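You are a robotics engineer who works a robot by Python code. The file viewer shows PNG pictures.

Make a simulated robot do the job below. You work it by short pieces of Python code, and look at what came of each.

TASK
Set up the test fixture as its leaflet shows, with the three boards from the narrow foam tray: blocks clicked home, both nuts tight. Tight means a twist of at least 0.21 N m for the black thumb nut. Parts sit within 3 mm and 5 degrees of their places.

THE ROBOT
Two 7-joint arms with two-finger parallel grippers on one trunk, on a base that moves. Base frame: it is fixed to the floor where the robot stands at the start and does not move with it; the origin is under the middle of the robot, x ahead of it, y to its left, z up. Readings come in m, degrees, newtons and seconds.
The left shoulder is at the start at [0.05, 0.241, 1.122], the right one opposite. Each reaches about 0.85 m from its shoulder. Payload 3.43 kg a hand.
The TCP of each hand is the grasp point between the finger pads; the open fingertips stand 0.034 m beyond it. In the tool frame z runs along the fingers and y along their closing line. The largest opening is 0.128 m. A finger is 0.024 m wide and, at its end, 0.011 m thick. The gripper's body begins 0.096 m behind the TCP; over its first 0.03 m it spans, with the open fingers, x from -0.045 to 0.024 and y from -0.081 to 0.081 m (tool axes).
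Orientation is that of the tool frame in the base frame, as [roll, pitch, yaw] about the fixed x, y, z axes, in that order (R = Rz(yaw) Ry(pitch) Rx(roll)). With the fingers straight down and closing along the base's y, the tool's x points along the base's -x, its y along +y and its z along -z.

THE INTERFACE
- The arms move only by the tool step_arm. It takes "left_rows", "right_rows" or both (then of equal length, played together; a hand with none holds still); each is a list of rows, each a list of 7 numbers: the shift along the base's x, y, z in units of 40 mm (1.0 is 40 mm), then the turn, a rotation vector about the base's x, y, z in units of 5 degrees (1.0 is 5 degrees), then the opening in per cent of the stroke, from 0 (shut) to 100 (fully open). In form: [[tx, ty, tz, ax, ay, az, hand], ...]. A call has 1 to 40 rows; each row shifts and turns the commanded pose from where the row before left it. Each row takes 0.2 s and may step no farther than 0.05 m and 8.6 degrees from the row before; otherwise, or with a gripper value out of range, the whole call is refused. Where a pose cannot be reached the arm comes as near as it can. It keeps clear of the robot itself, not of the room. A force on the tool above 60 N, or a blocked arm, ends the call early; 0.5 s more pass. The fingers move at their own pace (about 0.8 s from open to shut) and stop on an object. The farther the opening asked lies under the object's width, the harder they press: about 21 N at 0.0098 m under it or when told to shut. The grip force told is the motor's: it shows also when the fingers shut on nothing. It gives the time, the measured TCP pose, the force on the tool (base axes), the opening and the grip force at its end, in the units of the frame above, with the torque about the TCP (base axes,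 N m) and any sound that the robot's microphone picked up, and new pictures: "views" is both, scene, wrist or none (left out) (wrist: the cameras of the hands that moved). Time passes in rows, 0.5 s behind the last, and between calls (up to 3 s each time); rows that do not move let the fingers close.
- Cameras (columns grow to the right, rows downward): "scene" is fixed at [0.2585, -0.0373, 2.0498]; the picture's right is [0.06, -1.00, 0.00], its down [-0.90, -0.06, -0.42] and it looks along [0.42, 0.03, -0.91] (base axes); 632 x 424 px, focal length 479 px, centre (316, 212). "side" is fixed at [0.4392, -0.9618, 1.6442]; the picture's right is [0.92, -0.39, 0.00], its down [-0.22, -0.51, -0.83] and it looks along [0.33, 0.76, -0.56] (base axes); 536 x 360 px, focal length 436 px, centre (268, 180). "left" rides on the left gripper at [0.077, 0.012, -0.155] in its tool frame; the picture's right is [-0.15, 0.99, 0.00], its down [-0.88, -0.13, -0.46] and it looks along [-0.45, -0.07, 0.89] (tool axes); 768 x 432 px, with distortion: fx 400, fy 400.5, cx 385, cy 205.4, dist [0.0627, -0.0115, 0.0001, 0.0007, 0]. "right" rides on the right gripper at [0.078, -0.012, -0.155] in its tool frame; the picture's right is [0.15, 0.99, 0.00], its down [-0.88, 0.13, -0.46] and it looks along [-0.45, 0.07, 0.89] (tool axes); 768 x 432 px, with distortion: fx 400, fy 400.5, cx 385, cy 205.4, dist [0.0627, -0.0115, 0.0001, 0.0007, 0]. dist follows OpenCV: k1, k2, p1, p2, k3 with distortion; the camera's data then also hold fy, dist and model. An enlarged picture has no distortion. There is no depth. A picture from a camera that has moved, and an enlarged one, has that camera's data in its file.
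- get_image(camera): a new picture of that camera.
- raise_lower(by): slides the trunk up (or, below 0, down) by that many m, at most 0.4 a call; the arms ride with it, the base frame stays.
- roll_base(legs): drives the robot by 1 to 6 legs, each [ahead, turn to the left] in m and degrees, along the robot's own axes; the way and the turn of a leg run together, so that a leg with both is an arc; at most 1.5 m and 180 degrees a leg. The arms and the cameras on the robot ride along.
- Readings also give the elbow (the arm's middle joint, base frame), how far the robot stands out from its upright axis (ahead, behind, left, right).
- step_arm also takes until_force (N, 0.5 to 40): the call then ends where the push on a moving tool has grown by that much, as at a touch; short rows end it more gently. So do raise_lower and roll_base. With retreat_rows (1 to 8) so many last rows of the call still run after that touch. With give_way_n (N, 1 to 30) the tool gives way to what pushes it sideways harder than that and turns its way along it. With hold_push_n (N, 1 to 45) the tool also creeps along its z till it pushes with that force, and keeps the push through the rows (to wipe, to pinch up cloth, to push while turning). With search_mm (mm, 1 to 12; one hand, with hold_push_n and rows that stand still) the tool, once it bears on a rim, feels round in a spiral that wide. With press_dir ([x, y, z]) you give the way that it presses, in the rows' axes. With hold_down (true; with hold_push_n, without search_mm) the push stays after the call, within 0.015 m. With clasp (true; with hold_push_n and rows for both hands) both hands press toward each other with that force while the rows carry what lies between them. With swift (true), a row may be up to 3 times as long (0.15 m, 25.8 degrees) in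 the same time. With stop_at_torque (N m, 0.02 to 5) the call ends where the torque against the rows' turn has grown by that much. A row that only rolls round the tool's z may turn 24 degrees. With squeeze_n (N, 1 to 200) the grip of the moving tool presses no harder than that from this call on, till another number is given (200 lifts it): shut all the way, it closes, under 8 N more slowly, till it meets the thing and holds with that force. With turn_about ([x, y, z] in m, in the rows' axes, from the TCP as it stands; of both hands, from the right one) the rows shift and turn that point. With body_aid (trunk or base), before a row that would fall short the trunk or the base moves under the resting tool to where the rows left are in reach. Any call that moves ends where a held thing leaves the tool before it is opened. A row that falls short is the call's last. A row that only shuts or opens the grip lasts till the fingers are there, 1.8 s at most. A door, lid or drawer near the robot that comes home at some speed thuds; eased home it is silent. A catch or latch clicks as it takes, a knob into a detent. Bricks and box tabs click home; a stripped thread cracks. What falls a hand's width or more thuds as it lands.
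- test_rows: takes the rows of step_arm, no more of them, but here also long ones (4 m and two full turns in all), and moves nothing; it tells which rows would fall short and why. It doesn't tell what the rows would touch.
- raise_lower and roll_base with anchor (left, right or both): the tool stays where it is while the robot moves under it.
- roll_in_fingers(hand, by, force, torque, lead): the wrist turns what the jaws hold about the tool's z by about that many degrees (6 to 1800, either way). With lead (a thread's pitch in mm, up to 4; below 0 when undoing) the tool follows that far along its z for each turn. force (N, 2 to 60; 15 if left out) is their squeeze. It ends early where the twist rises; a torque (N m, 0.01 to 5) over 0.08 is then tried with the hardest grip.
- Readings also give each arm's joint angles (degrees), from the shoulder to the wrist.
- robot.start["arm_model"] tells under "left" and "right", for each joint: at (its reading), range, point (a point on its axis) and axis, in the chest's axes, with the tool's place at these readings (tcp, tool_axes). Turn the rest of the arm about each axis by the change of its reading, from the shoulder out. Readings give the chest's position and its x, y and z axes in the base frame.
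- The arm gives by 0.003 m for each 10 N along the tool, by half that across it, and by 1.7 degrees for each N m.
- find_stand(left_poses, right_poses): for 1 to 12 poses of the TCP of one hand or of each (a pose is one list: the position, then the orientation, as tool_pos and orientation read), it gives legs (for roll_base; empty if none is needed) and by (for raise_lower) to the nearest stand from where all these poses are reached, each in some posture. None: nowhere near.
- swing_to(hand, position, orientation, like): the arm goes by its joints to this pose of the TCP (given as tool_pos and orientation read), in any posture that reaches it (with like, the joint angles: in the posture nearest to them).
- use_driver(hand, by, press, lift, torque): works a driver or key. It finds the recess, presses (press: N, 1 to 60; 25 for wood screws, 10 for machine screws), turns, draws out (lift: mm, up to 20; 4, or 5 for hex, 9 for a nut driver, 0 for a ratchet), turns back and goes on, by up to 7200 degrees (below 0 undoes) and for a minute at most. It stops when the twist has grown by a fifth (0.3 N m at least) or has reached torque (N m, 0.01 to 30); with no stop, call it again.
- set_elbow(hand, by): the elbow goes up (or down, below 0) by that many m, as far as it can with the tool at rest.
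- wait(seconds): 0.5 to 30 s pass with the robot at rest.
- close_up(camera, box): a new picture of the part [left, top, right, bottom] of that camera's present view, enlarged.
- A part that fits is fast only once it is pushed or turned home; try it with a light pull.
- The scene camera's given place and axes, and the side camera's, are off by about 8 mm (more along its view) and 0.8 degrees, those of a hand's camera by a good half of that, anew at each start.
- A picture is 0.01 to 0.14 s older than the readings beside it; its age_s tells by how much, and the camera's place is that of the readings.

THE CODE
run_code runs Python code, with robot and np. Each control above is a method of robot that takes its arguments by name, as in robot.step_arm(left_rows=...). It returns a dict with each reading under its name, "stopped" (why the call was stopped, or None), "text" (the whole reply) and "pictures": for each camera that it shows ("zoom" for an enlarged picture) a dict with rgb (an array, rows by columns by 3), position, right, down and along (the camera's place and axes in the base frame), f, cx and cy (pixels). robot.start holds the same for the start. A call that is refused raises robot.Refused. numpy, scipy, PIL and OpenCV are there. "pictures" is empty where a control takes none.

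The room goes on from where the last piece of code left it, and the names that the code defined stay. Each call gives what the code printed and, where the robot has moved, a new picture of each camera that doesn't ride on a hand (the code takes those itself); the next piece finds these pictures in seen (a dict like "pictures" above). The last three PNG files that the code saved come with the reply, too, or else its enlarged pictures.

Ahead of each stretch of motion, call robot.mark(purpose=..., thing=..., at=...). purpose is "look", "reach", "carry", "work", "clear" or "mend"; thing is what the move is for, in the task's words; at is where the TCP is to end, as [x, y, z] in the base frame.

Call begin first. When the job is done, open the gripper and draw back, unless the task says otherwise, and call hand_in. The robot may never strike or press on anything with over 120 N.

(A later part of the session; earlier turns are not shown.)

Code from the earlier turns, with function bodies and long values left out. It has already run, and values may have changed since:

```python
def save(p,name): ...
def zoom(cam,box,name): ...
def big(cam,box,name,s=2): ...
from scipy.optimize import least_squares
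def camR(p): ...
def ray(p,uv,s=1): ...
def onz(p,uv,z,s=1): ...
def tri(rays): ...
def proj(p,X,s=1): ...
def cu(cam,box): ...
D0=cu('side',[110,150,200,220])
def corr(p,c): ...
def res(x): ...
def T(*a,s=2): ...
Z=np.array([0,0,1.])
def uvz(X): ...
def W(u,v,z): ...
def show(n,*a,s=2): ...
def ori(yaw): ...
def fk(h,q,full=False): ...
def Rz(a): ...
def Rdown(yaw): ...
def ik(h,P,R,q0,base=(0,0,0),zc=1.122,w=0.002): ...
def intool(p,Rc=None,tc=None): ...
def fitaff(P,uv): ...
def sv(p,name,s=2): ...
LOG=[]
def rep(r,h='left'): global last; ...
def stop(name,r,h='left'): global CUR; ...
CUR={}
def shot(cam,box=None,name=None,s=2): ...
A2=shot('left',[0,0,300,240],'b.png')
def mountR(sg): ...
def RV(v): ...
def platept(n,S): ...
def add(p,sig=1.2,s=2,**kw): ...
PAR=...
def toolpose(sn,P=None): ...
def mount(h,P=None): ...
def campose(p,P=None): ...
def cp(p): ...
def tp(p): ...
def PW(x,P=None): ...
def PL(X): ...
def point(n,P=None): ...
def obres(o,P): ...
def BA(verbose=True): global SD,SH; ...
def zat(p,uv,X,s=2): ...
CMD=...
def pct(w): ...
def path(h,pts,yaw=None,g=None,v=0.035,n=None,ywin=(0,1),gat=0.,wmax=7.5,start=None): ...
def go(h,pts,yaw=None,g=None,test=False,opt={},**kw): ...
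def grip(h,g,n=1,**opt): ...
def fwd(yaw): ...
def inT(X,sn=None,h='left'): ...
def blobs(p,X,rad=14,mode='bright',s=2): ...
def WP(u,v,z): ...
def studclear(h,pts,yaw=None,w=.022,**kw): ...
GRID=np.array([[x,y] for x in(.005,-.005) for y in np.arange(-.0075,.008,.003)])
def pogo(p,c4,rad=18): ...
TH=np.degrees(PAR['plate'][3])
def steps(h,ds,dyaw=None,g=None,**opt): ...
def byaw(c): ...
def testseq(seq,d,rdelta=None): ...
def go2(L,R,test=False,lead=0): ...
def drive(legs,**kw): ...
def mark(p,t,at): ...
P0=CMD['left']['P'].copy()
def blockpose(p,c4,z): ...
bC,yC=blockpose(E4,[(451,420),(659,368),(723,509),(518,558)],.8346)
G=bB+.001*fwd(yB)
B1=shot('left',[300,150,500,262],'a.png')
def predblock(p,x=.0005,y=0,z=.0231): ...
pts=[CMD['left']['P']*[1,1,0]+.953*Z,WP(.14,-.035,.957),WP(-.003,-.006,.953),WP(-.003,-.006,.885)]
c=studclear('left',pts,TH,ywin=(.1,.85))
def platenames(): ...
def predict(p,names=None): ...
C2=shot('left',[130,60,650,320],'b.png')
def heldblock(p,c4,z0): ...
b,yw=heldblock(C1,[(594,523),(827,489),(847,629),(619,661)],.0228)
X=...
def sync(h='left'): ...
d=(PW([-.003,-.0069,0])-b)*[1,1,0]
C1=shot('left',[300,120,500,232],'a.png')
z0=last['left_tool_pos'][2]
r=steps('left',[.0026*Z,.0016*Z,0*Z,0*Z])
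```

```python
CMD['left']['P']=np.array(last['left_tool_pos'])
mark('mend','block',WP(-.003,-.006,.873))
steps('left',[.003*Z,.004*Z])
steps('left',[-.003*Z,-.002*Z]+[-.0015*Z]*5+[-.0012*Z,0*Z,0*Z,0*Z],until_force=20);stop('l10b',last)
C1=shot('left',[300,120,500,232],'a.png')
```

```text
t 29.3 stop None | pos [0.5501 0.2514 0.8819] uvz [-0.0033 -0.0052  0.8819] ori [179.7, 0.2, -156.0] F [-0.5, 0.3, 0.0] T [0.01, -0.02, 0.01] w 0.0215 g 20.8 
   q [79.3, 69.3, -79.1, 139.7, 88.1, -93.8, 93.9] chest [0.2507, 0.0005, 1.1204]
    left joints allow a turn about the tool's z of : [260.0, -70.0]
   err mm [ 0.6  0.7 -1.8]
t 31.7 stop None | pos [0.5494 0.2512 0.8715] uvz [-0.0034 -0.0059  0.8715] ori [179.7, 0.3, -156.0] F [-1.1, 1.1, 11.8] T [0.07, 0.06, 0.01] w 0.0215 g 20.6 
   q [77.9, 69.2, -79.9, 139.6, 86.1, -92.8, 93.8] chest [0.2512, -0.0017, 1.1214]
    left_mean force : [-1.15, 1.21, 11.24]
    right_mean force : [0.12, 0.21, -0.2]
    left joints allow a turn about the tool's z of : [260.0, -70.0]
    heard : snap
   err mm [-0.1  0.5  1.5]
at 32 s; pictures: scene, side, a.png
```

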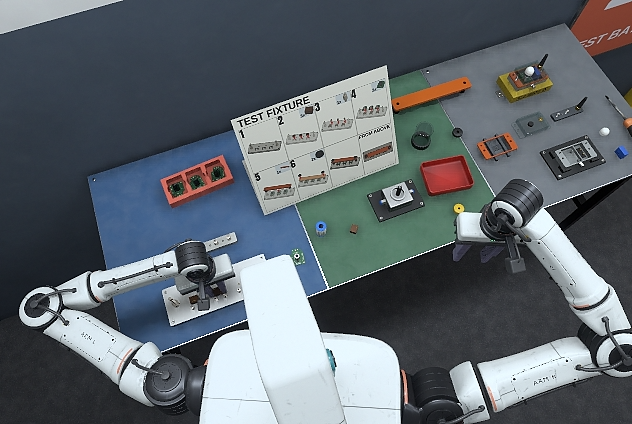

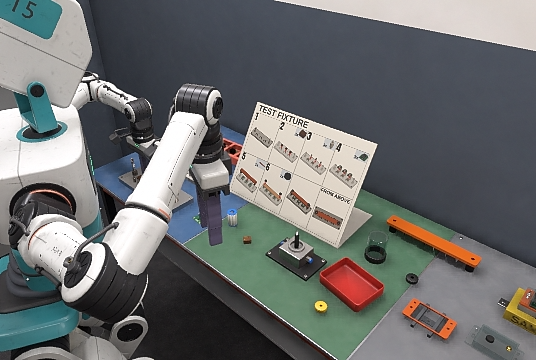

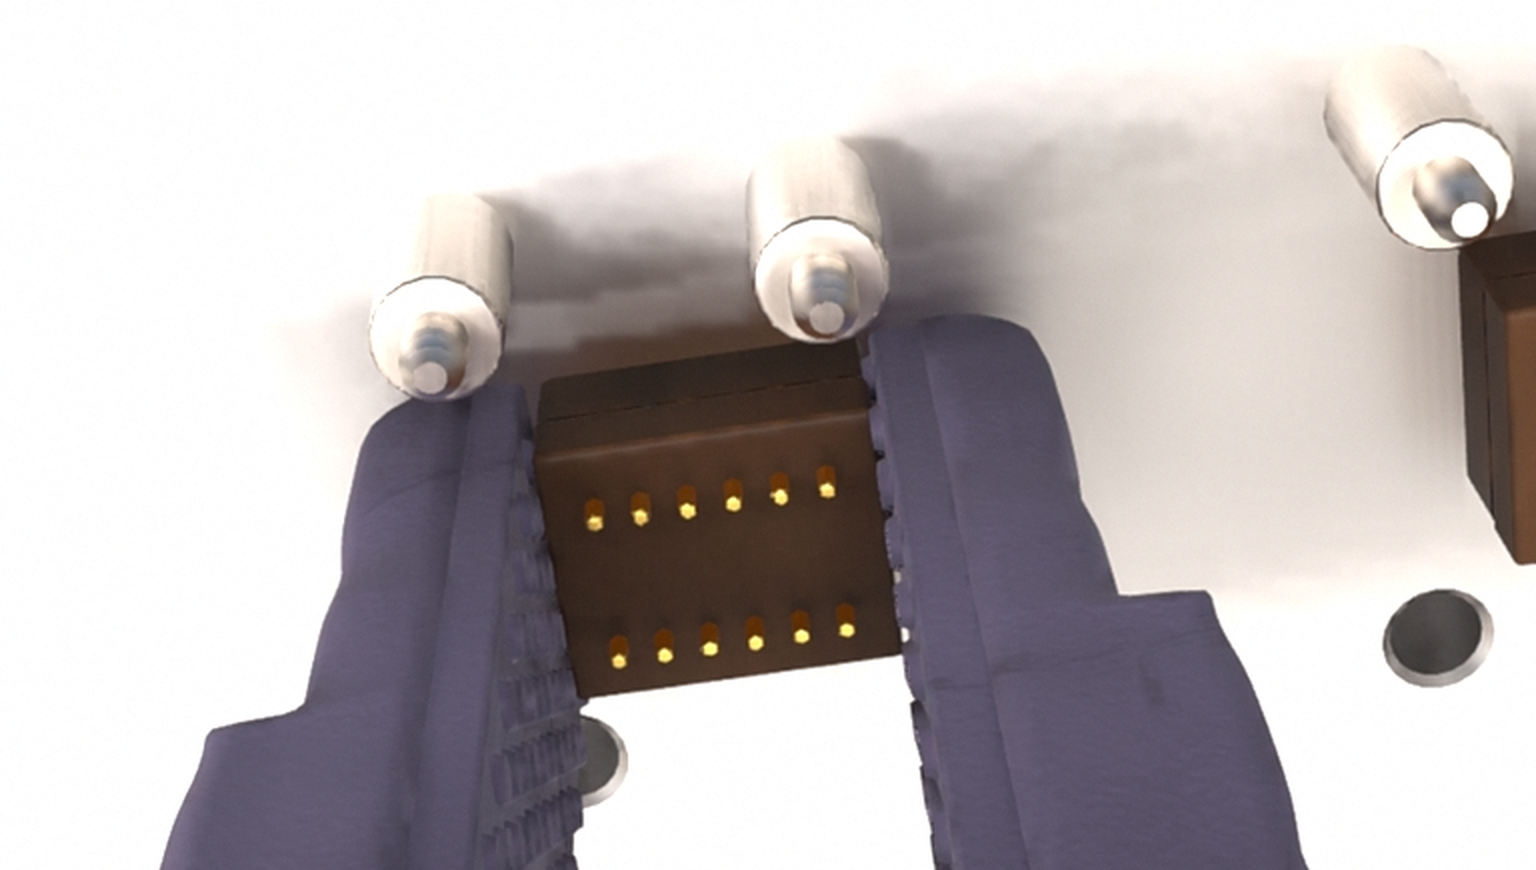

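```python
mark('work','block',WP(-.003,-.006,.873))
r=steps('left',[.0018*Z,.0016*Z,.001*Z,.0006*Z,0*Z,0*Z,0*Z,0*Z])
C1=shot('left',[300,120,500,232],'a.png')
print([(l['t'],l['heard']) for l in LOG if 'heard' in l])
```

```text
t 33.4 stop None | pos [0.5494 0.2513 0.8715] uvz [-0.0035 -0.0059  0.8715] ori [179.7, 0.2, -156.0] F [-0.8, -0.3, -4.0] T [-0.01, -0.04, 0.0] w 0.0215 g 21.0 
   q [77.9, 69.2, -79.8, 139.7, 86.2, -92.8, 93.9] chest [0.2523, 0.0005, 1.121]
    left_mean force : [0.23, -0.12, -3.37]
    right_mean force : [0.05, 0.07, 0.1]
    left joints allow a turn about the tool's z of : [260.0, -70.0]
   err mm [-0.1  0.6 -3.5]
[(12.8, 'snap'), (27.8, 'snap'), (28.6, 'pop'), (31.7, 'snap')]
at 33 s; pictures: scene, side, a.png
```

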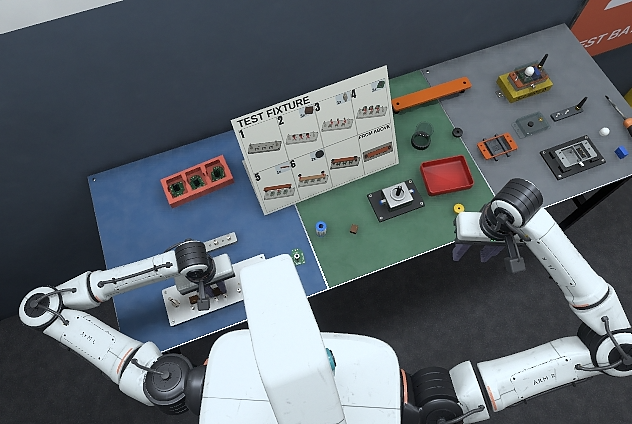

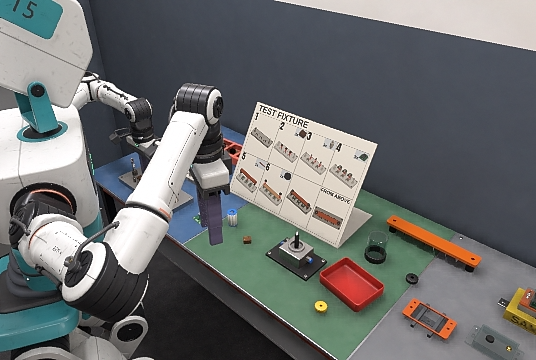

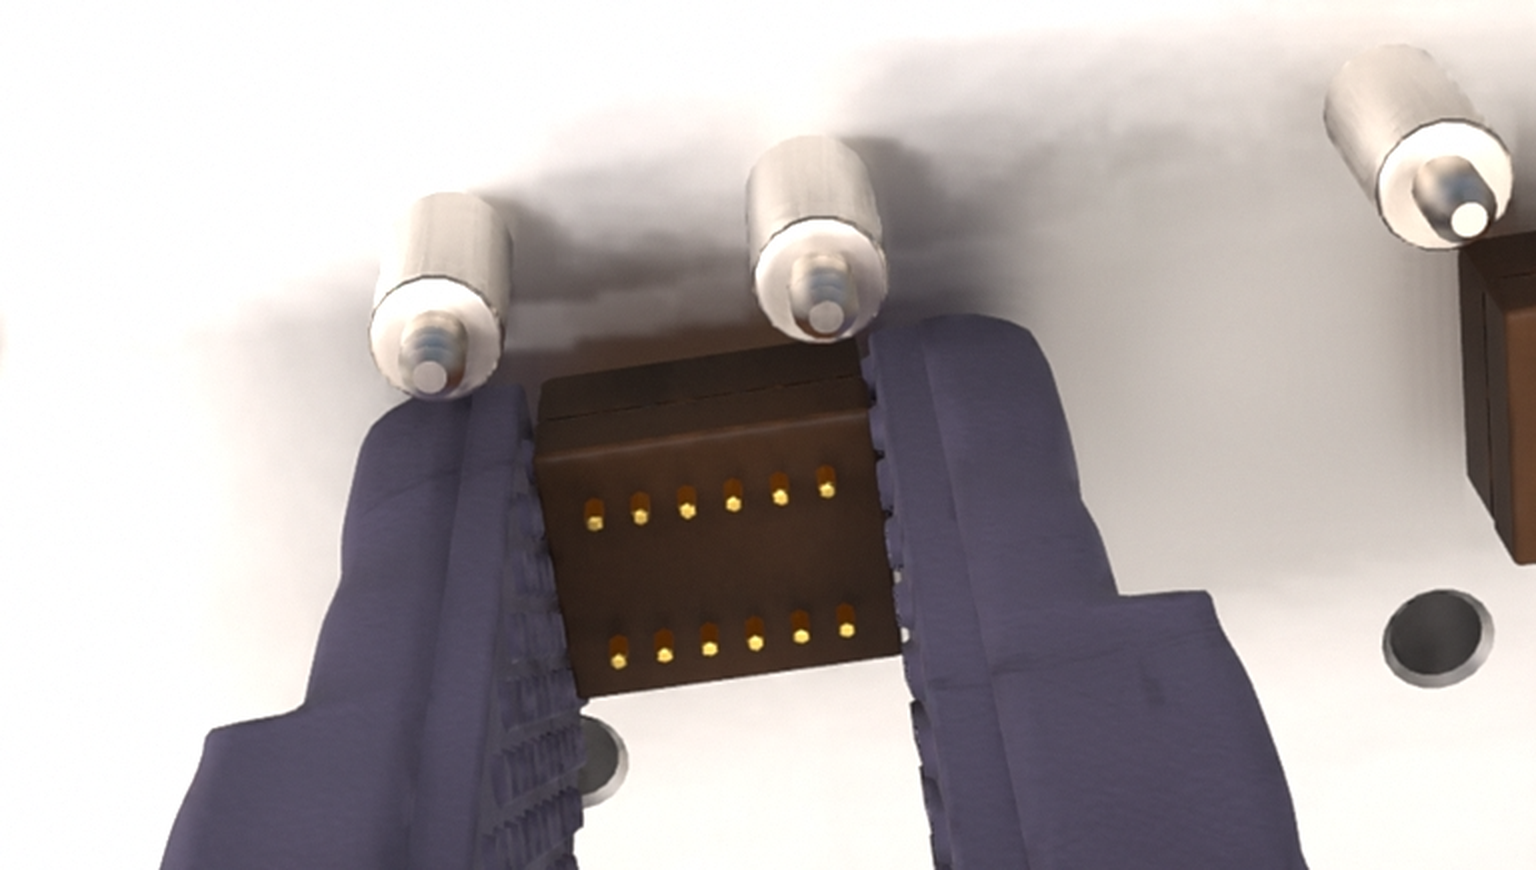

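```python
CMD['left']['P'][2]-=.0005
P0=CMD['left']['P'].copy()
mark('clear','block',P0+.07*Z)
r=steps('left',[-.0015*Z,0*Z,0*Z],g=pct(.036));assert 'heard' not in r
G=bC+.001*fwd(yC);G[2]=.8567
pts=[P0*[1,1,0]+.957*Z,WP(.14,-.03,.96),G*[1,1,0]+.94*Z,G]
c=studclear('left',pts,yC,w=.036,ywin=(.15,.85));print(c);assert c>.01
mark('reach','block',G)
go('left',pts,yC,ywin=(.15,.85),v=.036);stop('l11',last)
B1=shot('left',[300,150,500,262],'a.png')
heldblock(B1,predblock(B1,.001),.0228)
```

```text
t 34.1 stop None | pos [0.5486 0.2503 0.8721] uvz [-0.0029 -0.007   0.8721] ori [179.7, 0.2, -156.0] F [-0.4, 0.5, 0.0] T [0.03, 0.0, 0.05] w 0.0358 g 0.1 
   q [77.8, 69.2, -79.9, 139.6, 86.0, -92.7, 93.8] chest [0.2522, 0.0004, 1.121]
    left_mean force : [-0.17, 0.27, -0.1]
    right_mean force : [0.33, -0.46, 0.14]
    left joints allow a turn about the tool's z of : [260.0, -70.0]
   err mm [-0.9 -0.4 -0.9]
0.01683372478876596
t 38.0 stop None | pos [ 0.7457 -0.0962  0.8546] uvz [0.3939 0.0318 0.8546] ori [179.7, 0.0, -106.3] F [0.9, 0.1, -0.9] T [0.0, 0.0, 0.01] w 0.0358 g 0.0 
   q [84.9, -10.1, -88.5, 54.8, 84.7, -89.2, 138.7] chest [0.2512, -0.0007, 1.1248]
    left joints allow a turn about the tool's z of : [310.0, -30.0]
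   err mm [-0.7605  0.2688 -2.1   ]
in tool [ 1.7818  0.0138 21.1724] [ 0.1608 -0.3578 -0.2226] rms 0.4232916223958188
bottom in plate [395.1765  30.3618 -17.2253] yaw err 49.81711369842556 tool [393.9957  31.5788  18.9465] [-0.005   0.0015 -1.    ] cmd [394.5516  32.1632  21.0465]
at 38 s; pictures: scene, side, a.png
```

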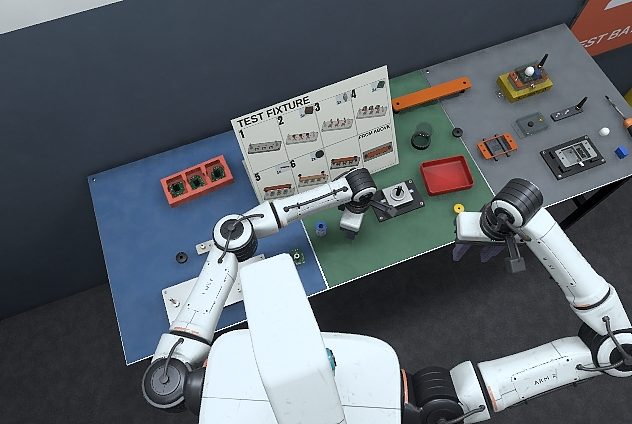

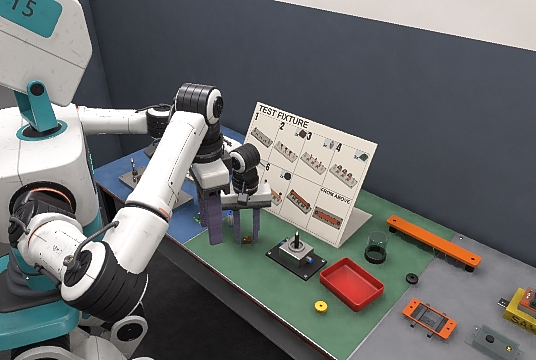

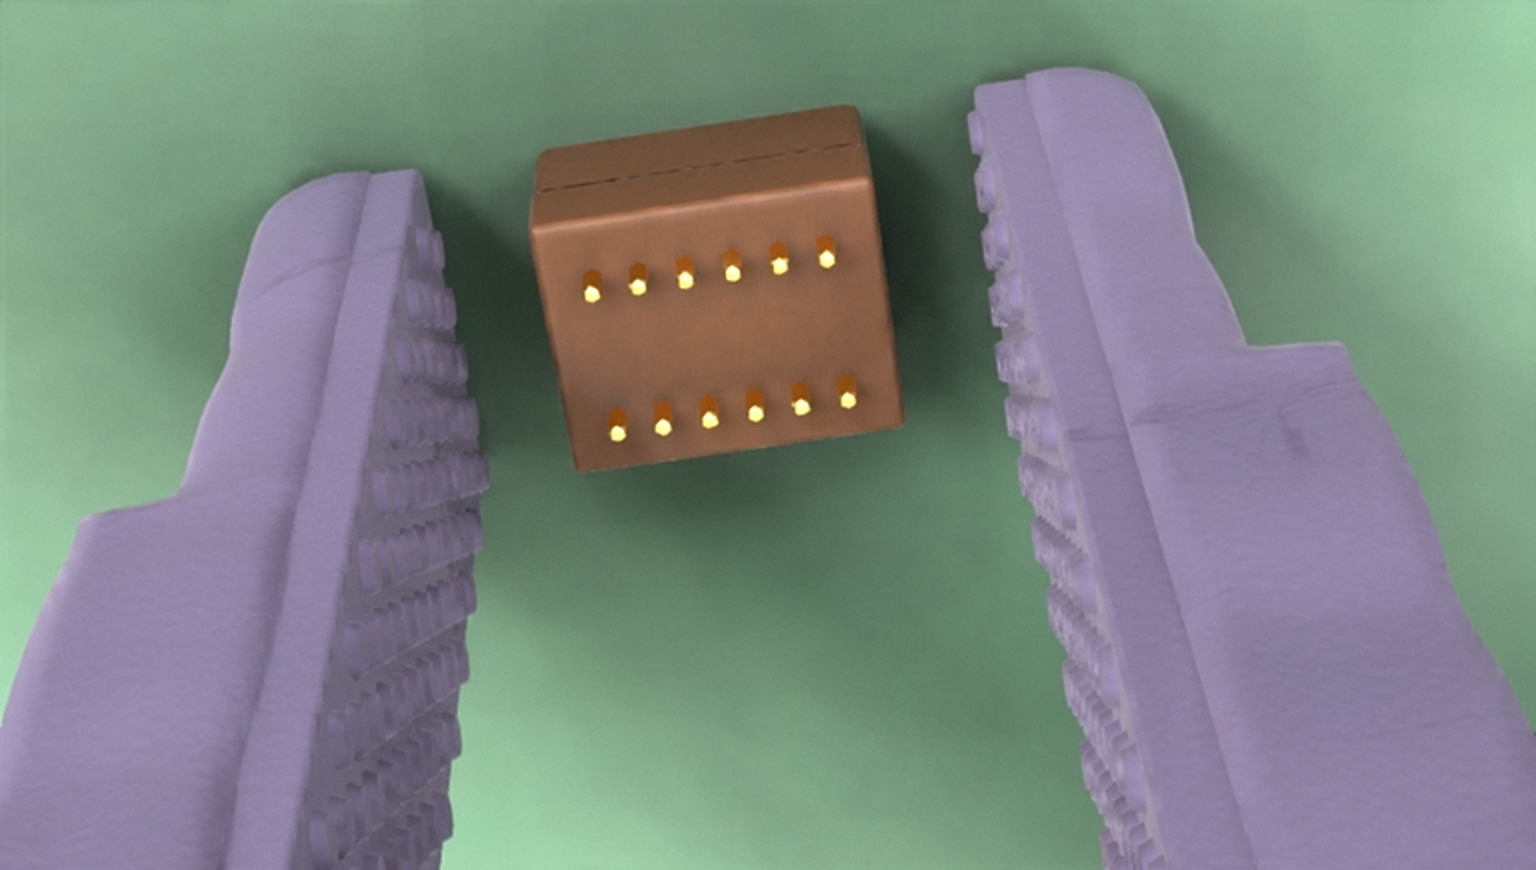

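```python
grip('left',0)
CMD['left']['P']+=[-.0007,0,-.001]
pts=[CMD['left']['P']*[1,1,0]+.96*Z,WP(.2,-.02,.965),WP(.059,-.0053,.965),WP(.059,-.0053,.884)]
c=studclear('left',pts,TH,ywin=(.1,.8));print(c)
assert 0.017<last['left_width']<0.024 and c>.01
mark('carry','block',WP(.059,-.0053,.872))
go('left',pts,TH,ywin=(.1,.8),v=.036);stop('l12',last)
C1=shot('left',[300,120,500,232],'a.png');C2=shot('left',[200,60,700,320],'b.png')
print(predict(C2))
```

```text
t 38.7 stop None | pos [ 0.7457 -0.0963  0.8545] uvz [0.394  0.0317 0.8545] ori [179.8, 0.0, -106.3] F [0.2, -0.2, -0.2] T [0.02, 0.01, -0.03] w 0.0221 g 20.9 
   q [84.9, -10.1, -88.5, 55.0, 84.7, -89.2, 138.8] chest [0.2513, -0.0008, 1.1246]
    left_mean force : [0.03, -0.28, 0.22]
    right_mean force : [0.1, -0.12, 0.12]
    left joints allow a turn about the tool's z of : [310.0, -30.0]
0.005266347814634451
Traceback (most recent call last):
  File "code38", line 6, in <module>
    assert 0.017<last['left_width']<0.024 and c>.01
           ^^^^^^^^^^^^^^^^^^^^^^^^^^^^^^^^^^^^^^^^
AssertionError
at 39 s; pictures: scene, side
```

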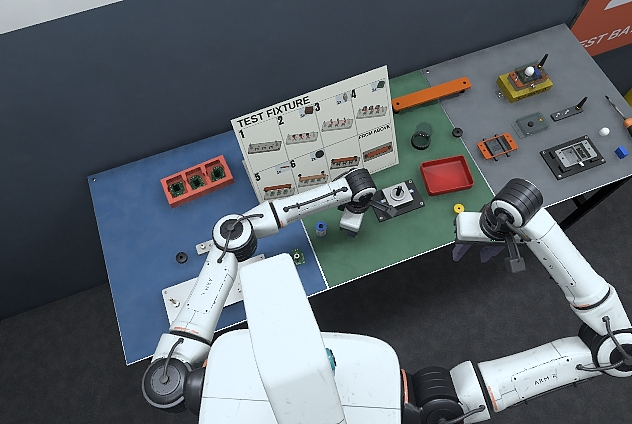

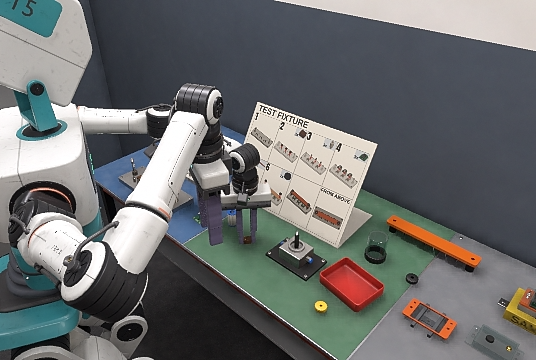

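```python
pts=[CMD['left']['P']*[1,1,0]+.955*Z,WP(.11,-.02,.962),WP(.059,-.0053,.957),WP(.059,-.0053,.884)]
c=studclear('left',pts,TH,ywin=(.1,.8));print(c)
assert c>.01
mark('carry','block',WP(.059,-.0053,.872))
go('left',pts,TH,ywin=(.1,.8),v=.033);stop('l12',last)
C1=shot('left',[300,120,500,232],'a.png');C2=shot('left',[200,60,700,320],'b.png')
print(predict(C2))
```

```text
0.012916511958701162
t 42.5 stop None | pos [0.5766 0.1944 0.8835] uvz [ 0.0596 -0.0043  0.8835] ori [179.8, 0.1, -156.1] F [0.8, -0.3, -1.0] T [-0.04, -0.01, -0.03] w 0.0221 g 21.2 
   q [79.8, 54.4, -79.3, 133.4, 87.3, -96.0, 102.2] chest [0.252, -0.0017, 1.1218]
    left joints allow a turn about the tool's z of : [270.0, -70.0]
   err mm [ 1.3785 -0.1219 -0.5   ]
{'FR': (144, 258), 'BR': (276, 659), 'sR': (235, 656), 'h1': (1242, 390), 'h2': (887, 441), 'h3': (547, 490), 'p1a': (1491, 179), 'p1b': (1321, 205), 'p2a': (1058, 246), 'p2b': (896, 271), 'p3a': (646, 309), 'p3b': (491, 333), 'g1a': (1383, 273), 'g1b': (1320, 282), 'g2a': (1000, 330), 'g2b': (940, 339), 'g3a': (633, 385), 'g3b': (575, 394)}
at 42 s; pictures: scene, side, a.png, b.png
```

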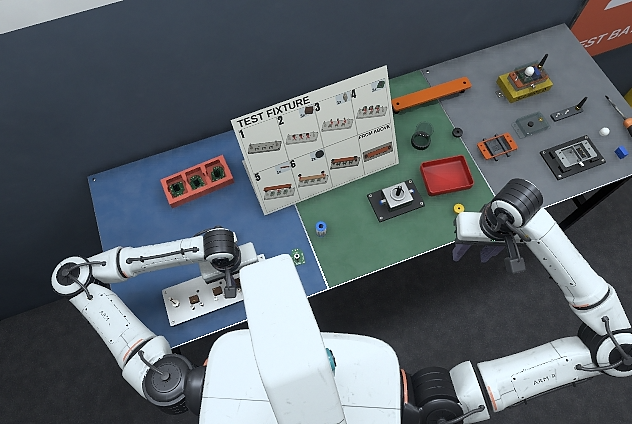

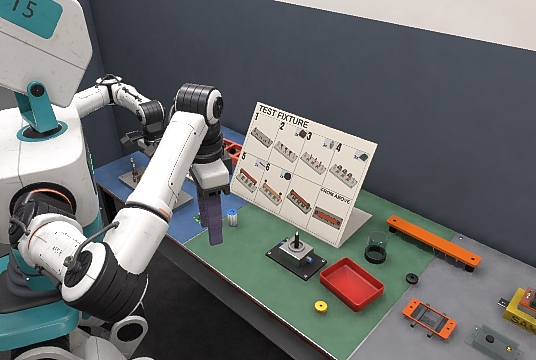

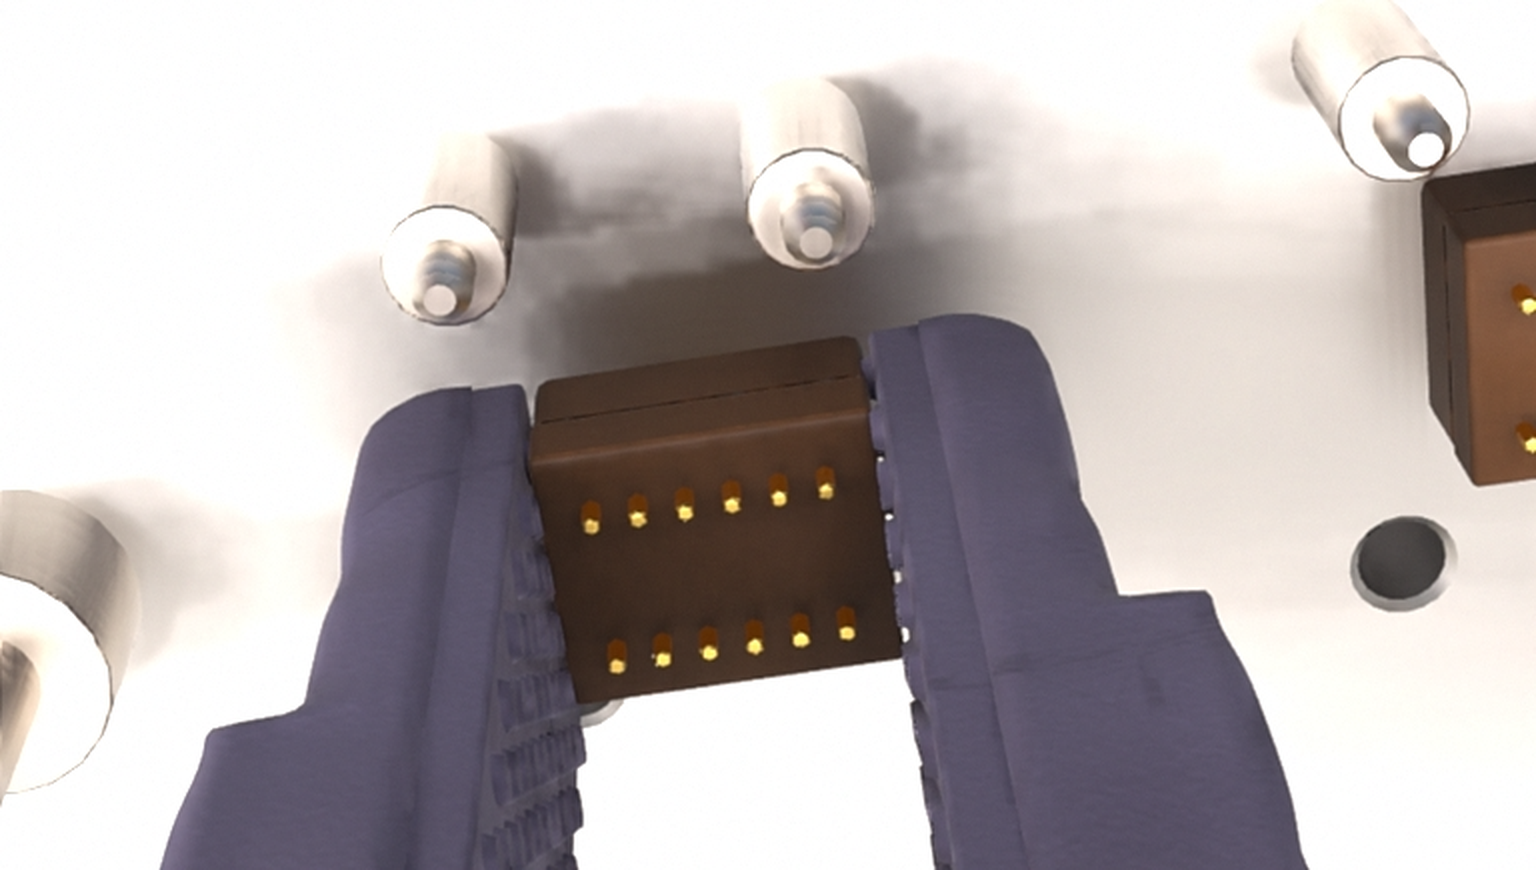

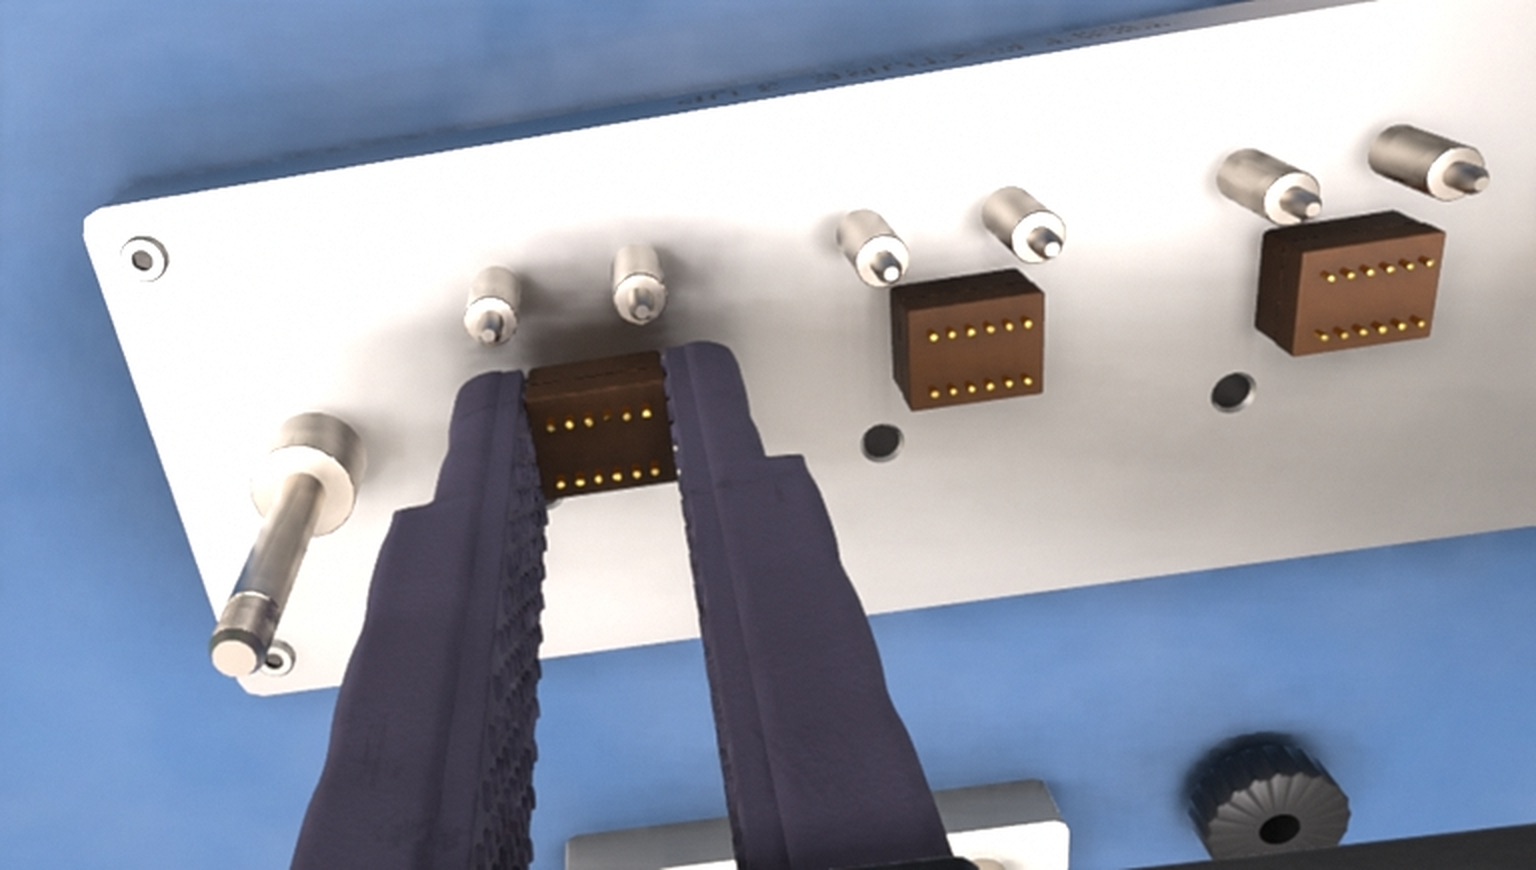

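```python
add(C1,sig=2,p3b=(440,301),p3a=(815,243),p2b=(1427,149),h2=(1404,563))
add(C2,FR=(142,260),sR=(234,657),h1=(1233,392),p1a=(1483,181),p1b=(1313,208),p2a=(1053,249))
BA(False)
b,yw=heldblock(C1,[(591,526),(826,491),(847,632),(617,665)],.0211)
sync();TH=np.degrees(PAR['plate'][3])
d=(PW([.059,-.0069,0])-b)*[1,1,0];print(d)
assert np.linalg.norm(d)<.002
hz=PL(b)[2]
steps('left',[d*.6-.002*Z,d*.4-.002*Z]+[-(hz-.004+.0035)/8*Z]*8+[0*Z]*3,dyaw=[float(TH-yw)*.7],until_force=14);stop('l13',last)
C1=shot('left',[300,120,500,232],'a.png')
```

```text
chi2 234.9 n 438 bad [('side', None, 'B1', array([-7. ,  1.1]))]
in tool [ 2.0698 -0.018  20.4633] [ 0.171  -0.5766 -0.2771] rms 0.628018994688431
bottom in plate [59.0482 -6.4855 13.1876] yaw err 0.0800601580724063 tool [59.1329 -4.6382 48.6539] [ 0.0002  0.0044 -1.    ] cmd [58.9192 -5.2778 48.6109]
[-0.0004 -0.0001 -0.    ]
t 45.2 stop None | pos [0.5743 0.1946 0.8715] uvz [ 0.0585 -0.0063  0.8715] ori [179.8, 0.1, -156.1] F [-0.8, 0.9, 7.9] T [0.01, 0.08, -0.01] w 0.0221 g 21.0 
   q [78.0, 54.5, -80.4, 133.2, 84.8, -94.8, 101.9] chest [0.2517, -0.0018, 1.1219]
    left_mean force : [-0.41, 0.82, 7.66]
    right_mean force : [-0.04, 0.15, -0.5]
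    left joints allow a turn about the tool's z of : [270.0, -70.0]
    heard : snap
   err mm [-1.1945  0.1373  4.1447]
at 45 s; pictures: scene, side, a.png
```

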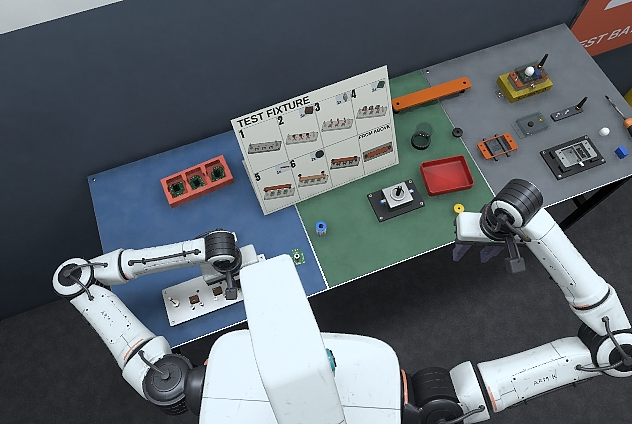

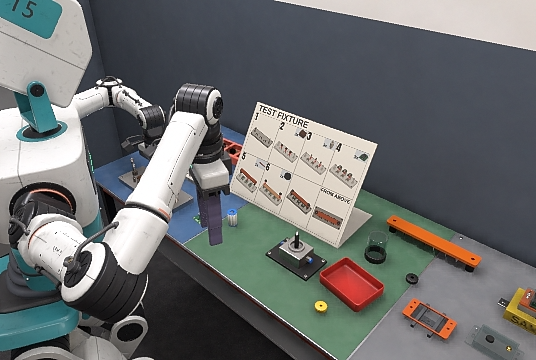

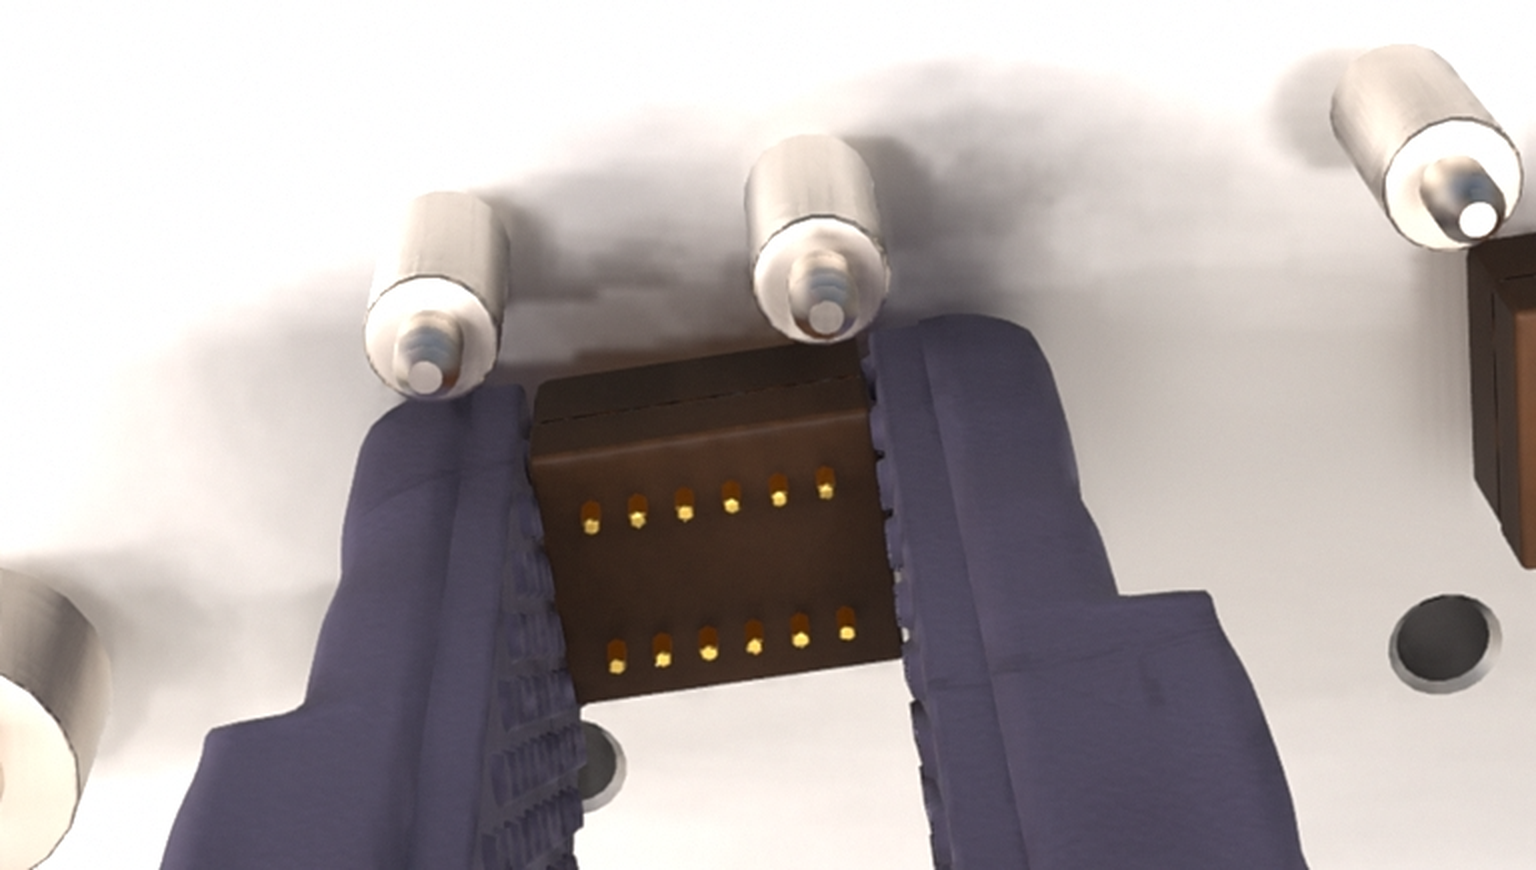

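```python
mark('work','block',WP(.059,-.0053,.872))
r=steps('left',[.0016*Z,.0011*Z,.0006*Z,0*Z,0*Z,0*Z,0*Z])
assert 'heard' not in r and r['left_mean force'][2]<-1.0
for i in(1,2,3): print(PL(point('pin%d'%i))*1e3)
print(PL(point('k1'))*1e3,PL(point('k2'))*1e3,'shoulder',zat(A2,(188,658),point('pin1')),zat(D0,(969,265),point('pin3')))
U=PW([1,0,0])-PW([0,0,0]);V=PW([0,1,0])-PW([0,0,0]);O=PW([0,0,0])*[1,1,0];ZP=PAR['plate'][2];print(ZP,CMD)
```

```text
t 46.7 stop None | pos [0.5744 0.1945 0.8715] uvz [ 0.0586 -0.0062  0.8715] ori [179.7, 0.1, -156.1] F [0.3, 2.6, 1.2] T [0.02, 0.03, -0.02] w 0.0221 g 21.2 
   q [79.5, 54.5, -81.8, 133.2, 85.3, -94.2, 102.1] chest [0.2509, -0.0007, 1.1203]
    left_mean force : [0.51, 2.52, 0.63]
    right_mean force : [-0.11, -0.03, 0.27]
    left joints allow a turn about the tool's z of : [270.0, -70.0]
   err mm [-1.0945  0.0373  0.8447]
Traceback (most recent call last):
  File "code41", line 4, in <module>
    assert 'heard' not in r and r['left_mean force'][2]<-1.0
           ^^^^^^^^^^^^^^^^^^^^^^^^^^^^^^^^^^^^^^^^^^^^^^^^^
AssertionError
at 47 s; pictures: scene, side
```

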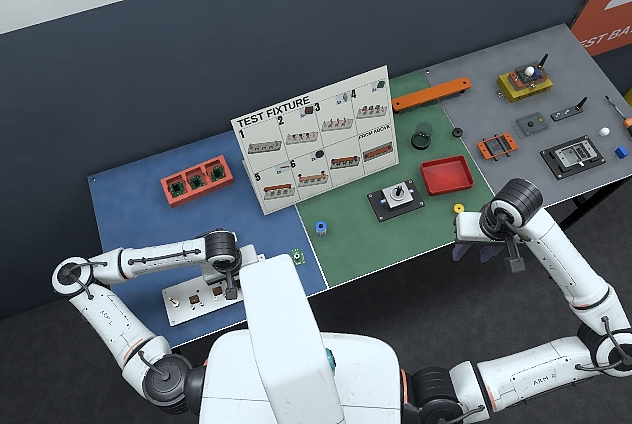

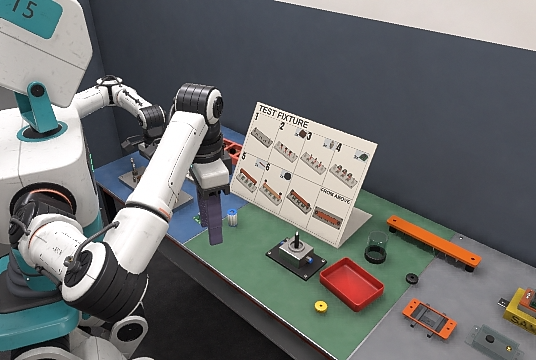

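```python
r=steps('left',[.0006*Z,.0005*Z,0*Z,0*Z,0*Z])
for i in(1,2,3): print(PL(point('pin%d'%i))*1e3)
print(PL(point('k1'))*1e3,PL(point('k2'))*1e3,'shoulder',zat(A2,(188,658),point('pin1')),zat(D0,(969,265),point('pin3')))
U=PW([1,0,0])-PW([0,0,0]);V=PW([0,1,0])-PW([0,0,0]);O=PW([0,0,0])*[1,1,0];ZP=PAR['plate'][2];print(ZP,CMD)
```

```text
t 47.8 stop None | pos [0.5743 0.1946 0.8715] uvz [ 0.0585 -0.0063  0.8715] ori [179.8, 0.0, -156.1] F [-0.6, 0.2, -3.1] T [0.01, 0.03, 0.01] w 0.0221 g 20.5 
   q [79.5, 54.6, -81.8, 133.3, 85.4, -94.1, 102.1] chest [0.2511, -0.0008, 1.1203]
    left_mean force : [-0.11, 0.11, -3.05]
    right_mean force : [0.07, -0.4, -0.06]
    left joints allow a turn about the tool's z of : [270.0, -70.0]
   err mm [-1.1945  0.1373 -0.2553]
[ -6.0456 124.3861  21.5052]
[ 29.7521 124.728   21.3124]
[ 65.6275 125.0878  21.3568]
[ 12.0754 124.5577  -0.1236] [ 47.7034 124.7676  -0.4037] shoulder 0.849426836094975 0.8481192560632127
0.8353890517735628 {'left': {'P': array([0.5755, 0.1945, 0.8718]), 'yaw': np.float64(23.99070994500819), 'g': 0}, 'right': {'P': array([ 0.5915, -0.33  ,  1.12  ]), 'yaw': 0.0, 'g': 35.9375}}
at 48 s; pictures: scene, side
```

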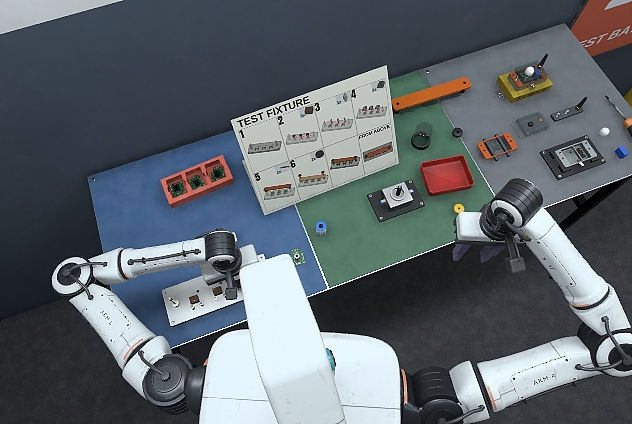

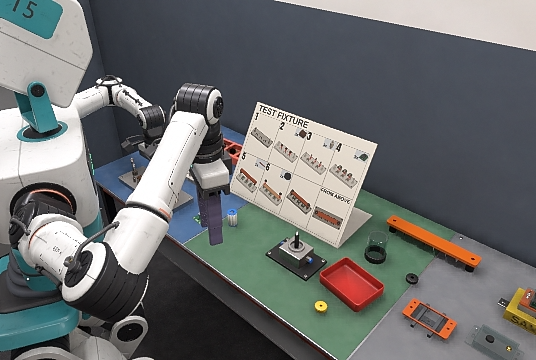

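```python
CMD['left']['P']+=[-.0006,0,.0003]
P0=CMD['left']['P'].copy()
mark('clear','block',P0+.04*Z)
r=steps('left',[-.001*Z,0*Z],g=pct(.032));assert 'heard' not in r and r['left_width']>.029
def pinG(i): G=point('pin%d'%i)+.004*V;G[2]=ZP+.0375;return G
G=pinG(3);mark('reach','pin',G)
go('left',[P0*[1,1,0]+.915*Z,G*[1,1,0]+.935*Z,G*[1,1,0]+.9*Z,G],TH,g=pct(.023),gat=.3,v=.028);stop('l14',last)
B1=shot('left',[260,140,580,290],'a.png');B2=shot('left',[130,0,700,300],'b.png');print(predict(B2,platenames()+['k1','k2','n1']),predict(B1,['pin1','pin2','pin3','k1','k2']))
```

```text
t 48.6 stop None | pos [0.5763 0.1933 0.8709] uvz [ 0.0605 -0.0048  0.8709] ori [179.8, 0.1, -156.1] F [-0.3, -0.2, 0.0] T [0.0, -0.02, 0.0] w 0.0315 g 0.2 
   q [79.5, 54.4, -81.7, 133.2, 85.3, -94.1, 102.2] chest [0.2509, -0.0009, 1.1204]
    left joints allow a turn about the tool's z of : [270.0, -70.0]
   err mm [ 1.4055 -1.1627 -0.1553]
t 51.0 stop None | pos [0.7008 0.2427 0.873 ] uvz [0.0662 0.129  0.873 ] ori [179.9, 0.1, -156.1] F [0.3, 0.0, 0.3] T [-0.02, 0.0, 0.02] w 0.0226 g 0.0 
   q [80.9, 51.7, -80.7, 105.9, 85.1, -93.8, 77.6] chest [0.251, -0.0009, 1.1201]
    left joints allow a turn about the tool's z of : [250.0, -90.0]
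   err mm [ 0.1879 -0.5694  0.1109]
{'BR': (230, 90), 'k1': (999, 462), 'k2': (809, 491), 'n1': (1455, 368)} {'pin1': (1386, 226), 'pin2': (1012, 282), 'pin3': (649, 339), 'k1': (1140, 175), 'k2': (808, 225)}
at 51 s; pictures: scene, side, a.png, b.png
```

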